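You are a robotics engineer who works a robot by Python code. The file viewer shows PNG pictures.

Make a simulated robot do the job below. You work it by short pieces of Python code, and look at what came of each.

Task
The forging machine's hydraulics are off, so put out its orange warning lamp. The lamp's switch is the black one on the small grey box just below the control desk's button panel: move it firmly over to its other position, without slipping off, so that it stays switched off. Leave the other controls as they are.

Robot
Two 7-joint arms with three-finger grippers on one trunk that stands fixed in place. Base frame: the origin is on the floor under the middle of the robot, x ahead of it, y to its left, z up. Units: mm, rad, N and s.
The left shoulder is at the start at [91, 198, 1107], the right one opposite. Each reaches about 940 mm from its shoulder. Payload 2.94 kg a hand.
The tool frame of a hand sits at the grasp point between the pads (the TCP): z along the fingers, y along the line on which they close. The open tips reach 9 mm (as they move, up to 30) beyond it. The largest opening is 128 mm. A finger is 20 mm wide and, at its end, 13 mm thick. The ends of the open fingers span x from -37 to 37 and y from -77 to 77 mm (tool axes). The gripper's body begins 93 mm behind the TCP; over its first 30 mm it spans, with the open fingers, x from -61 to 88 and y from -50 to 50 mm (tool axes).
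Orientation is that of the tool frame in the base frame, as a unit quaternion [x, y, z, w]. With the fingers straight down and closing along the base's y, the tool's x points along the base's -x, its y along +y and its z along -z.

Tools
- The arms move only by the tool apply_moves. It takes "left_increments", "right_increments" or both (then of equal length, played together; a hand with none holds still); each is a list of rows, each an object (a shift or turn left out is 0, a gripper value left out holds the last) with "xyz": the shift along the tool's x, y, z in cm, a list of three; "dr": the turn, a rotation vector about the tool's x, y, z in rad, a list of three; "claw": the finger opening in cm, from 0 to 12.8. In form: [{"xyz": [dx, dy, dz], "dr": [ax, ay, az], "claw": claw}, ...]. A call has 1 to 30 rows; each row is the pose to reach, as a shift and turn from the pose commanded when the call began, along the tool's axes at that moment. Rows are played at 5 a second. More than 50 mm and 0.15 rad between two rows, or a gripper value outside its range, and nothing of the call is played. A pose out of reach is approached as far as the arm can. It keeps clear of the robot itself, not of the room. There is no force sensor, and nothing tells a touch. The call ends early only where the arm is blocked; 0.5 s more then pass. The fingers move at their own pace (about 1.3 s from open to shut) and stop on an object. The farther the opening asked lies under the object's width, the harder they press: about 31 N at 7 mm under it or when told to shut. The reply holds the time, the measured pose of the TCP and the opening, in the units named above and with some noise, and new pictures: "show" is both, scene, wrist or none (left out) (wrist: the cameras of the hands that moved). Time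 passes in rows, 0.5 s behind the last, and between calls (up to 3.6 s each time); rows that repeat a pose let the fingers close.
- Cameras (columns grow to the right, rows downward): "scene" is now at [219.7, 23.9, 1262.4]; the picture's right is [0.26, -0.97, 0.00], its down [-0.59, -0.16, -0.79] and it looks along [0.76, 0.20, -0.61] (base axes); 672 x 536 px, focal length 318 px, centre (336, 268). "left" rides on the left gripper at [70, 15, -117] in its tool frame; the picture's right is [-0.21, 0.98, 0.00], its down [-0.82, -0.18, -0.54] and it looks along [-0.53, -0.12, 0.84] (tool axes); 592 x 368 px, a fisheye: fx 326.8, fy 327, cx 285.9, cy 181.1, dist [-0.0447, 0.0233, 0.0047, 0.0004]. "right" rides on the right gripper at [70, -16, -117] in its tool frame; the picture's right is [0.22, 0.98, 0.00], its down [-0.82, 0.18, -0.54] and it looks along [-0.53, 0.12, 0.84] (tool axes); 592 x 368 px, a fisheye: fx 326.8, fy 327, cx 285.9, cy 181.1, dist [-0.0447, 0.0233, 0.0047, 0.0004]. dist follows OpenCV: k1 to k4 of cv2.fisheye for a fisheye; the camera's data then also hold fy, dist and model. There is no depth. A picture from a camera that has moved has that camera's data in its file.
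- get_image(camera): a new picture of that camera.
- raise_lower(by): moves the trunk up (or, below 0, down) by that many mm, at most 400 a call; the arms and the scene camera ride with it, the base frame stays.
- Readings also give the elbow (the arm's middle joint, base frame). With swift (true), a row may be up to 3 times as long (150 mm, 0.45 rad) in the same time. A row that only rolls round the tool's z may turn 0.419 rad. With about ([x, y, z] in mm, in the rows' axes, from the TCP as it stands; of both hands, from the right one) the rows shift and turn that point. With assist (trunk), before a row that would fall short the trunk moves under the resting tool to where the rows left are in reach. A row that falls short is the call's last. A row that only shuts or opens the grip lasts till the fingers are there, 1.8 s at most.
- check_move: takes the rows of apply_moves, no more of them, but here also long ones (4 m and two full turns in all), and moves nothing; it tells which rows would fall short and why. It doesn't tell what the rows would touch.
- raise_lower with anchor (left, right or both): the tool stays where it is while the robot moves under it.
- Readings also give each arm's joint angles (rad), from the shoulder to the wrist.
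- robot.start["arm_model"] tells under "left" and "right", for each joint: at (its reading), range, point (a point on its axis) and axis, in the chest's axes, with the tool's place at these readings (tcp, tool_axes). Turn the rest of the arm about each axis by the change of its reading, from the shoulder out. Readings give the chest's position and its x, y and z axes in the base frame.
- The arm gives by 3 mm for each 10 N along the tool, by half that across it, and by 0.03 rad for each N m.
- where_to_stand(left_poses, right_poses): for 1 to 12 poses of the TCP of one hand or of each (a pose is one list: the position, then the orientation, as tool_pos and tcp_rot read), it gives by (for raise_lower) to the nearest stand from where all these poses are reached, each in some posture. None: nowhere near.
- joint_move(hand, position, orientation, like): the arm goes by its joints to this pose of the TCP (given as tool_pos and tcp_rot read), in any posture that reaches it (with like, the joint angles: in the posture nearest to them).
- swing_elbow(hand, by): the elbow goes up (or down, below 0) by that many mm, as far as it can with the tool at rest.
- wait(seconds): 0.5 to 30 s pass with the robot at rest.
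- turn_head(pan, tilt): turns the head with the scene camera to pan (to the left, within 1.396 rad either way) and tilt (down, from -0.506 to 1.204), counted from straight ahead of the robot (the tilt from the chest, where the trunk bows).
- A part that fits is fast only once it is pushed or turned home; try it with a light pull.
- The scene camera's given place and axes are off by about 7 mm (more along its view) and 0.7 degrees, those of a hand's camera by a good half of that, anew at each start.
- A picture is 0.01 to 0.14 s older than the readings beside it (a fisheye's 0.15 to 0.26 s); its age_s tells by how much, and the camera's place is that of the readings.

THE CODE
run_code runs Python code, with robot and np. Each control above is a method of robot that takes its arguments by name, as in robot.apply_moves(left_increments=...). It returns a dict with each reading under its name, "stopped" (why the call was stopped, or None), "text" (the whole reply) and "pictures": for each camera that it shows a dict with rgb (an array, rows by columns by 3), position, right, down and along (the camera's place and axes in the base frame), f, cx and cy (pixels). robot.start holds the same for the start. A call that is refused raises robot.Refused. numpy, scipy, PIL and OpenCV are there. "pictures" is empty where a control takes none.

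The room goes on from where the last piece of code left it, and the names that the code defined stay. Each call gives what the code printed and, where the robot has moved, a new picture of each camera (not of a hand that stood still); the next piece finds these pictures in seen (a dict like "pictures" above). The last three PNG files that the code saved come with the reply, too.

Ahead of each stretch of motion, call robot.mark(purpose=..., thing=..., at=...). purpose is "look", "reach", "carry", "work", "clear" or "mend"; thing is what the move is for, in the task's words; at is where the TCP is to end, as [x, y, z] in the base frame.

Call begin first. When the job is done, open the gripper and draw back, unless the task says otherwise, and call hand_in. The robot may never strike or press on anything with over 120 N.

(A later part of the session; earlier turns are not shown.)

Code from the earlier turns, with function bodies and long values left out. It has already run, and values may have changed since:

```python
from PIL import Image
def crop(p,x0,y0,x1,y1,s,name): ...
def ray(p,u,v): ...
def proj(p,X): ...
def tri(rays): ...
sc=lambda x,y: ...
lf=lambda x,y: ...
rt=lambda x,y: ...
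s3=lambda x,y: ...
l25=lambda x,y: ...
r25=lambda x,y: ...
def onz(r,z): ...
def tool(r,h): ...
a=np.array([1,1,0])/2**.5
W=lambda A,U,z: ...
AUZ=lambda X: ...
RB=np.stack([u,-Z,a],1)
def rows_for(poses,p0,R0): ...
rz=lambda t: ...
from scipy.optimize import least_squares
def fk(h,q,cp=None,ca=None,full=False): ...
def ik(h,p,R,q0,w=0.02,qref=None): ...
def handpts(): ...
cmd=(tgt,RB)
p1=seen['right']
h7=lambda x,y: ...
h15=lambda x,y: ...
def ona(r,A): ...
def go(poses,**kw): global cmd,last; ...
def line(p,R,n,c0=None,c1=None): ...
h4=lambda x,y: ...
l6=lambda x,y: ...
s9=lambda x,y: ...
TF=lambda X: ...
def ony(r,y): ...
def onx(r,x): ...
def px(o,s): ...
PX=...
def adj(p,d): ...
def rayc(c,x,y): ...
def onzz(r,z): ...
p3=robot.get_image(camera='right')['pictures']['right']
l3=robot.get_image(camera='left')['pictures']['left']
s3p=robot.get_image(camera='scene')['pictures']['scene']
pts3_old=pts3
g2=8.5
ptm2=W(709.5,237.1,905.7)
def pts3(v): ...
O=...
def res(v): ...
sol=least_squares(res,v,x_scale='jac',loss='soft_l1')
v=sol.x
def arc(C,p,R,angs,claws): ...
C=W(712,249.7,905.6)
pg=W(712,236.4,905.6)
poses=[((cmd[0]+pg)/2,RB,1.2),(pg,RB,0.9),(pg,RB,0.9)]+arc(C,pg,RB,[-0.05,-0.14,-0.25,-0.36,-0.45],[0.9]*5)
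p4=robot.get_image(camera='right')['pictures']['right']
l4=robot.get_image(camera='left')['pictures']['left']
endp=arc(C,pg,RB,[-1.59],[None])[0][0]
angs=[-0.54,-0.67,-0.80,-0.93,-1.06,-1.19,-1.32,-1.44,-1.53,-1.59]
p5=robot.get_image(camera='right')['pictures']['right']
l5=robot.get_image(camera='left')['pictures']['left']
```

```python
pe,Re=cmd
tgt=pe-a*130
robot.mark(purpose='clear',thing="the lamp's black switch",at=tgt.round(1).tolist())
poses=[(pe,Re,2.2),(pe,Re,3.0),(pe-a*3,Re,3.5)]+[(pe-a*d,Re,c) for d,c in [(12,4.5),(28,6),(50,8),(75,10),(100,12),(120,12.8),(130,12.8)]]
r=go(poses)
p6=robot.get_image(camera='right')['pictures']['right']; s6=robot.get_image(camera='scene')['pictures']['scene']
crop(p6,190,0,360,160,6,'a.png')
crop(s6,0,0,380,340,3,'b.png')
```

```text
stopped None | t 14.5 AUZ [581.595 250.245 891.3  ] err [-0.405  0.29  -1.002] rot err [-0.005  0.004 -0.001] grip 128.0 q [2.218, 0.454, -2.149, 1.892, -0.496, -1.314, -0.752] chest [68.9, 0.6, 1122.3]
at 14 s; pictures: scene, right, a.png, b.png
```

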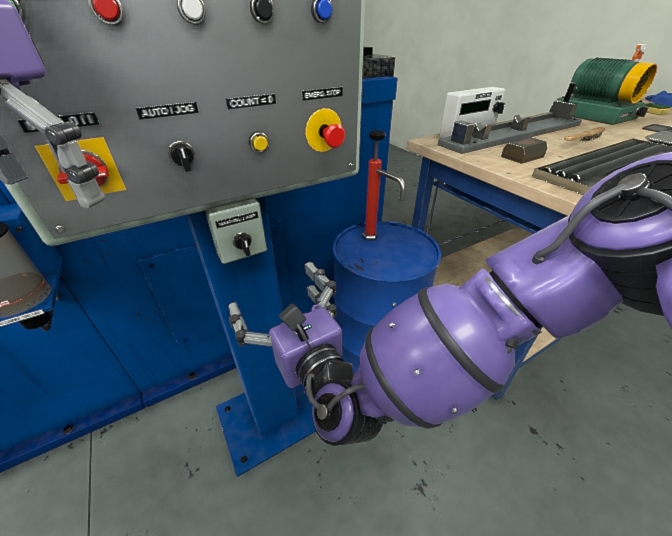

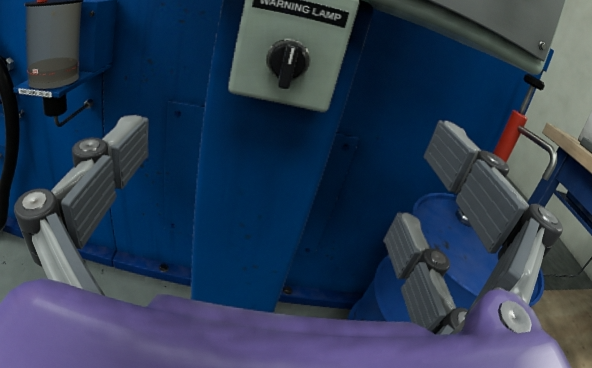

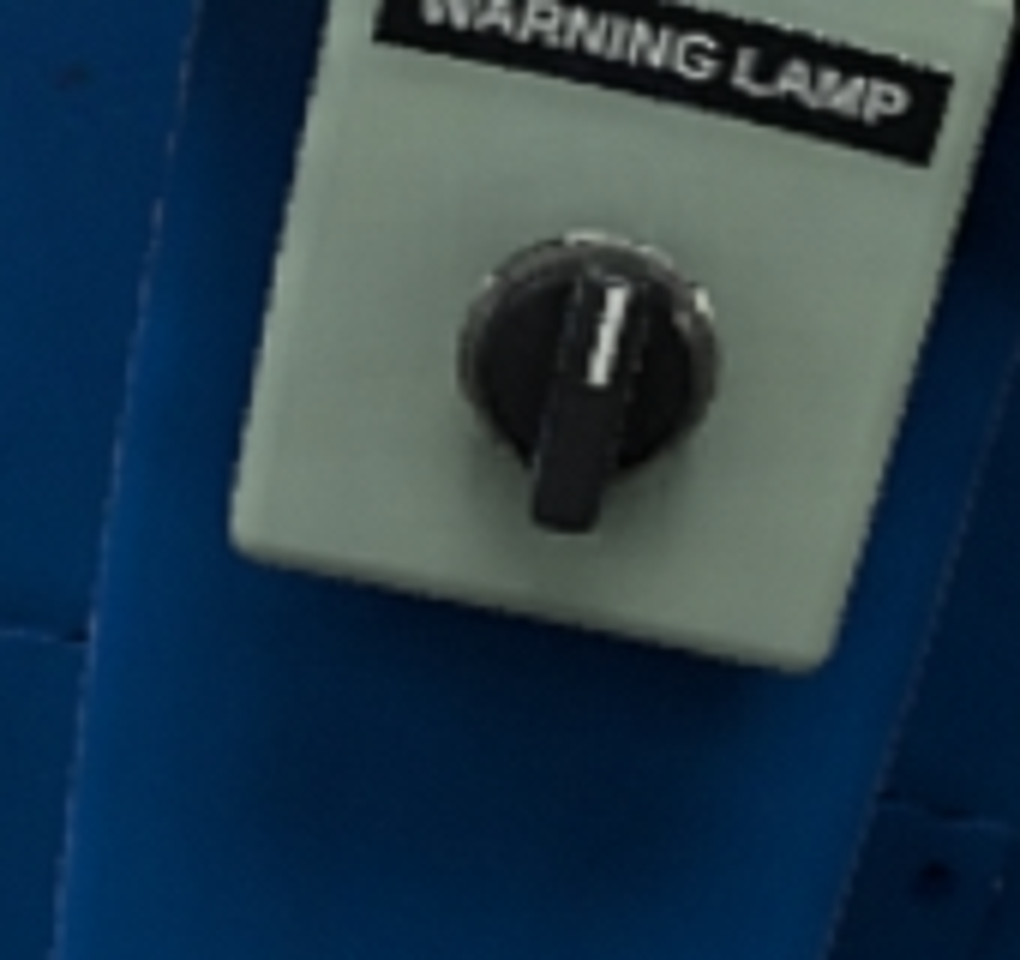

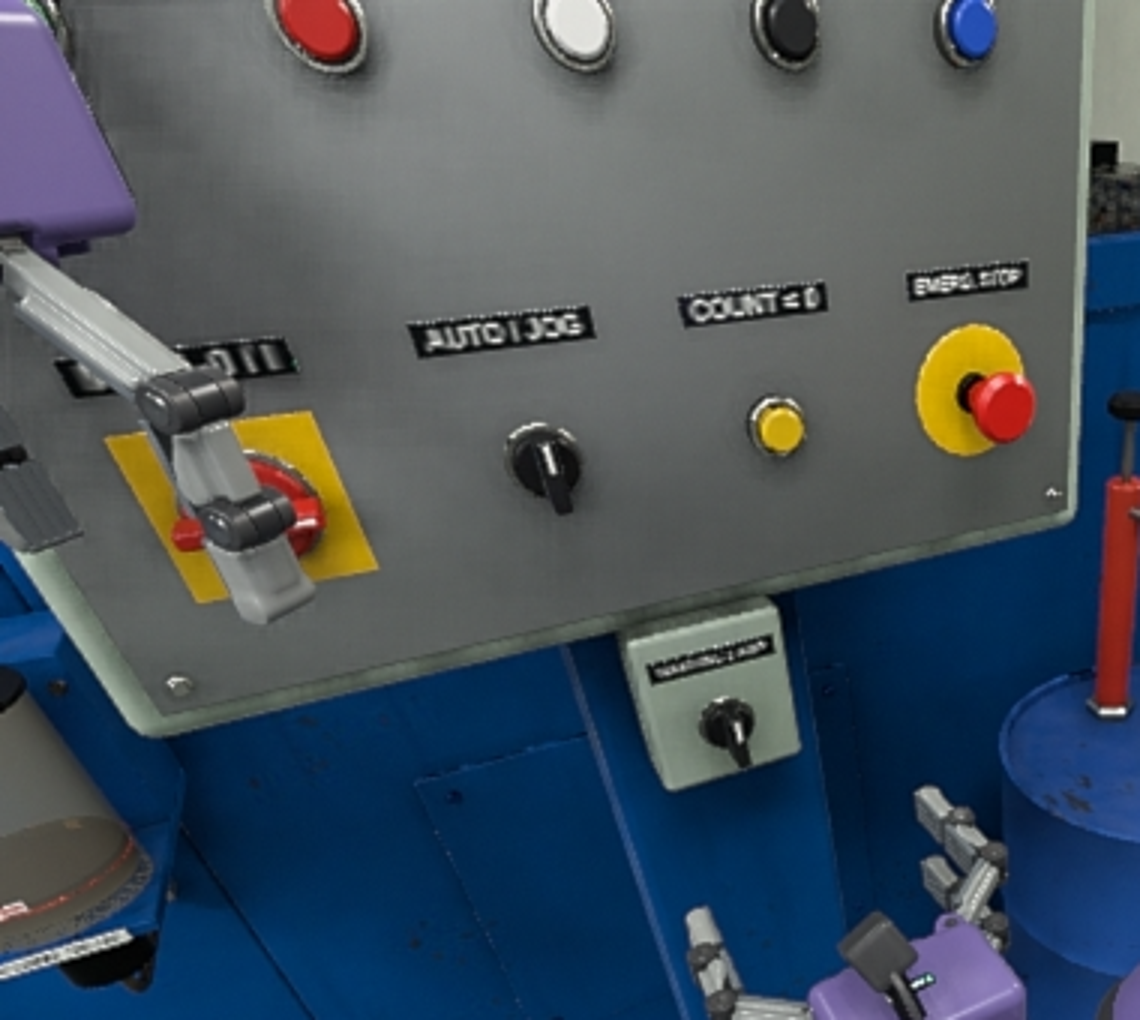

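```python
robot.mark(purpose='look',thing='the orange warning lamp',at=cmd[0].round(1).tolist())
r=robot.turn_head(pan=0.6,tilt=0.0)
ims=[r['pictures']['scene']['rgb']]; ts=[r['t']]
for i in range(5):
    g_=robot.get_image(camera='scene'); ims.append(g_['pictures']['scene']['rgb']); ts.append(g_.get('t'))
print(ts,[im.reshape(-1,3).mean(0).round(1) for im in ims])
Image.fromarray(np.vstack([np.hstack(ims[:3]),np.hstack(ims[3:])])).save('a.png')
```

```text
[15.9, None, None, None, None, None] [array([107.8, 110. , 105.8]), array([107.8, 110. , 105.8]), array([107.8, 110. , 105.8]), array([107.8, 110. , 105.8]), array([107.8, 110. , 105.8]), array([107.8, 110. , 105.8])]
at 16 s; pictures: scene, right
```

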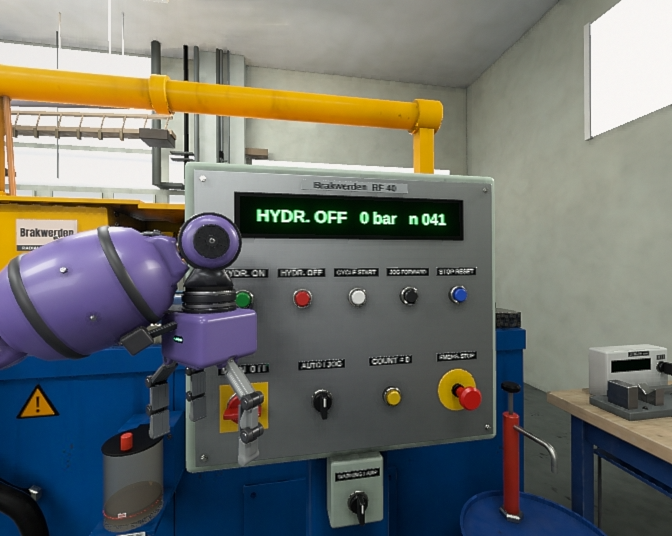

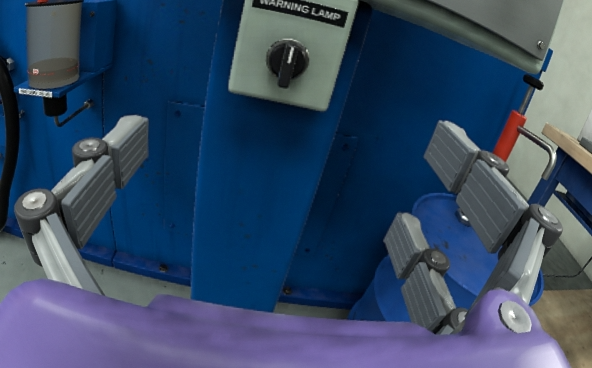

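```python
s7=seen['scene']
crop(p1,60,210,220,320,6,'a.png')
crop(p4,0,200,120,320,6,'b.png')
crop(s7,0,150,280,420,4,'c.png')
X,e=tri([ray(p1,125,275),ray(p4,15,268)]); print(X,AUZ(X),e,proj(s7,X))
for d in (600,800,1000,1200,1500):
    o,dd=ray(p1,125,275); print(d,(o+dd*d).round(),proj(s7,o+dd*d),proj(p4,o+dd*d))
```

```text
[ 483.743  584.263 1066.382] [ 755.194  -71.078 1066.382] [19.3, 19.3] [[165.433 427.59 ]]
600 [ 468.  645. 1106.] [[137.539 398.105]] [[ -9.193 251.574]]
800 [ 438.  833. 1169.] [[ 76.233 349.483]] [[  0.86  236.143]]
1000 [ 407. 1020. 1232.] [[ 29.01  312.031]] [[  6.501 227.753]]
1200 [ 377. 1208. 1294.] [[ -8.483 282.295]] [[ 10.106 222.488]]
1500 [ 332. 1489. 1388.] [[-52.175 247.643]] [[ 13.593 217.467]]
at 16 s; pictures: a.png, b.png, c.png
```

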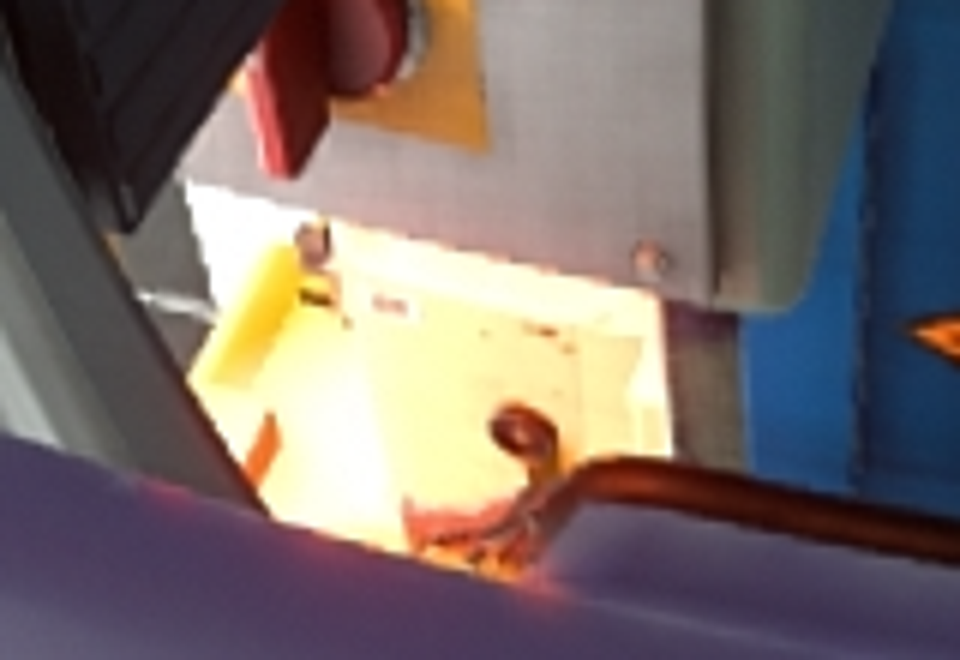

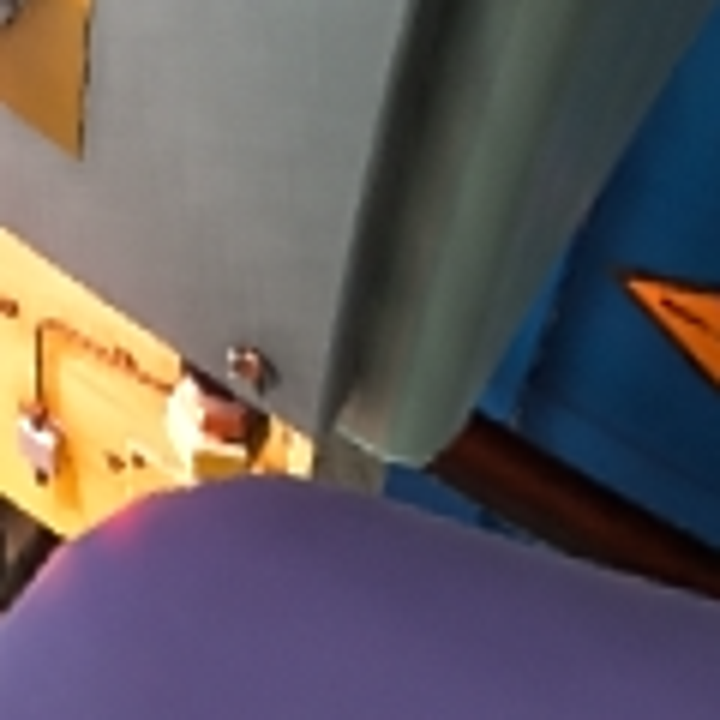

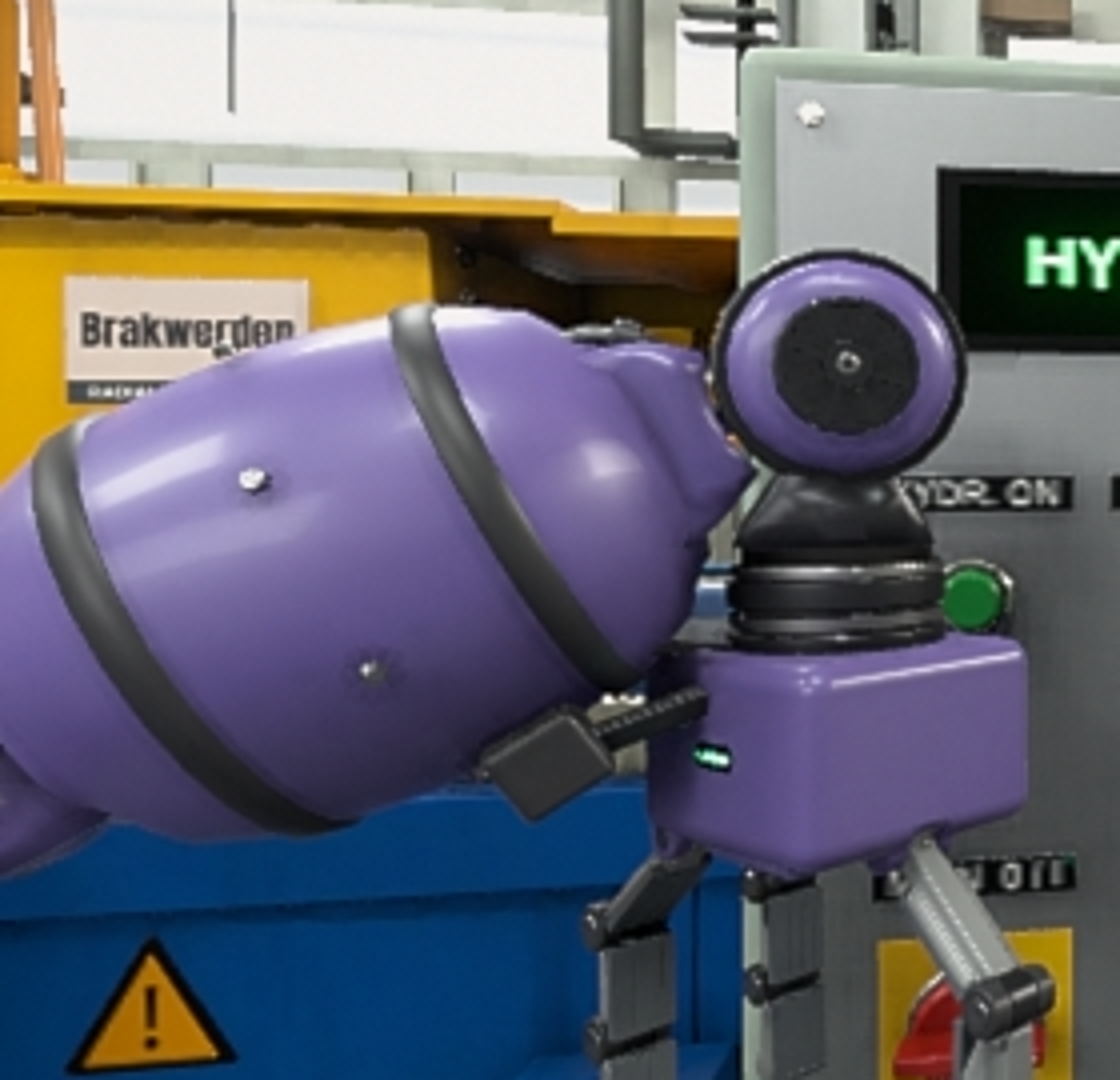

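Request:
hand_in()

```text
Handed in.
```

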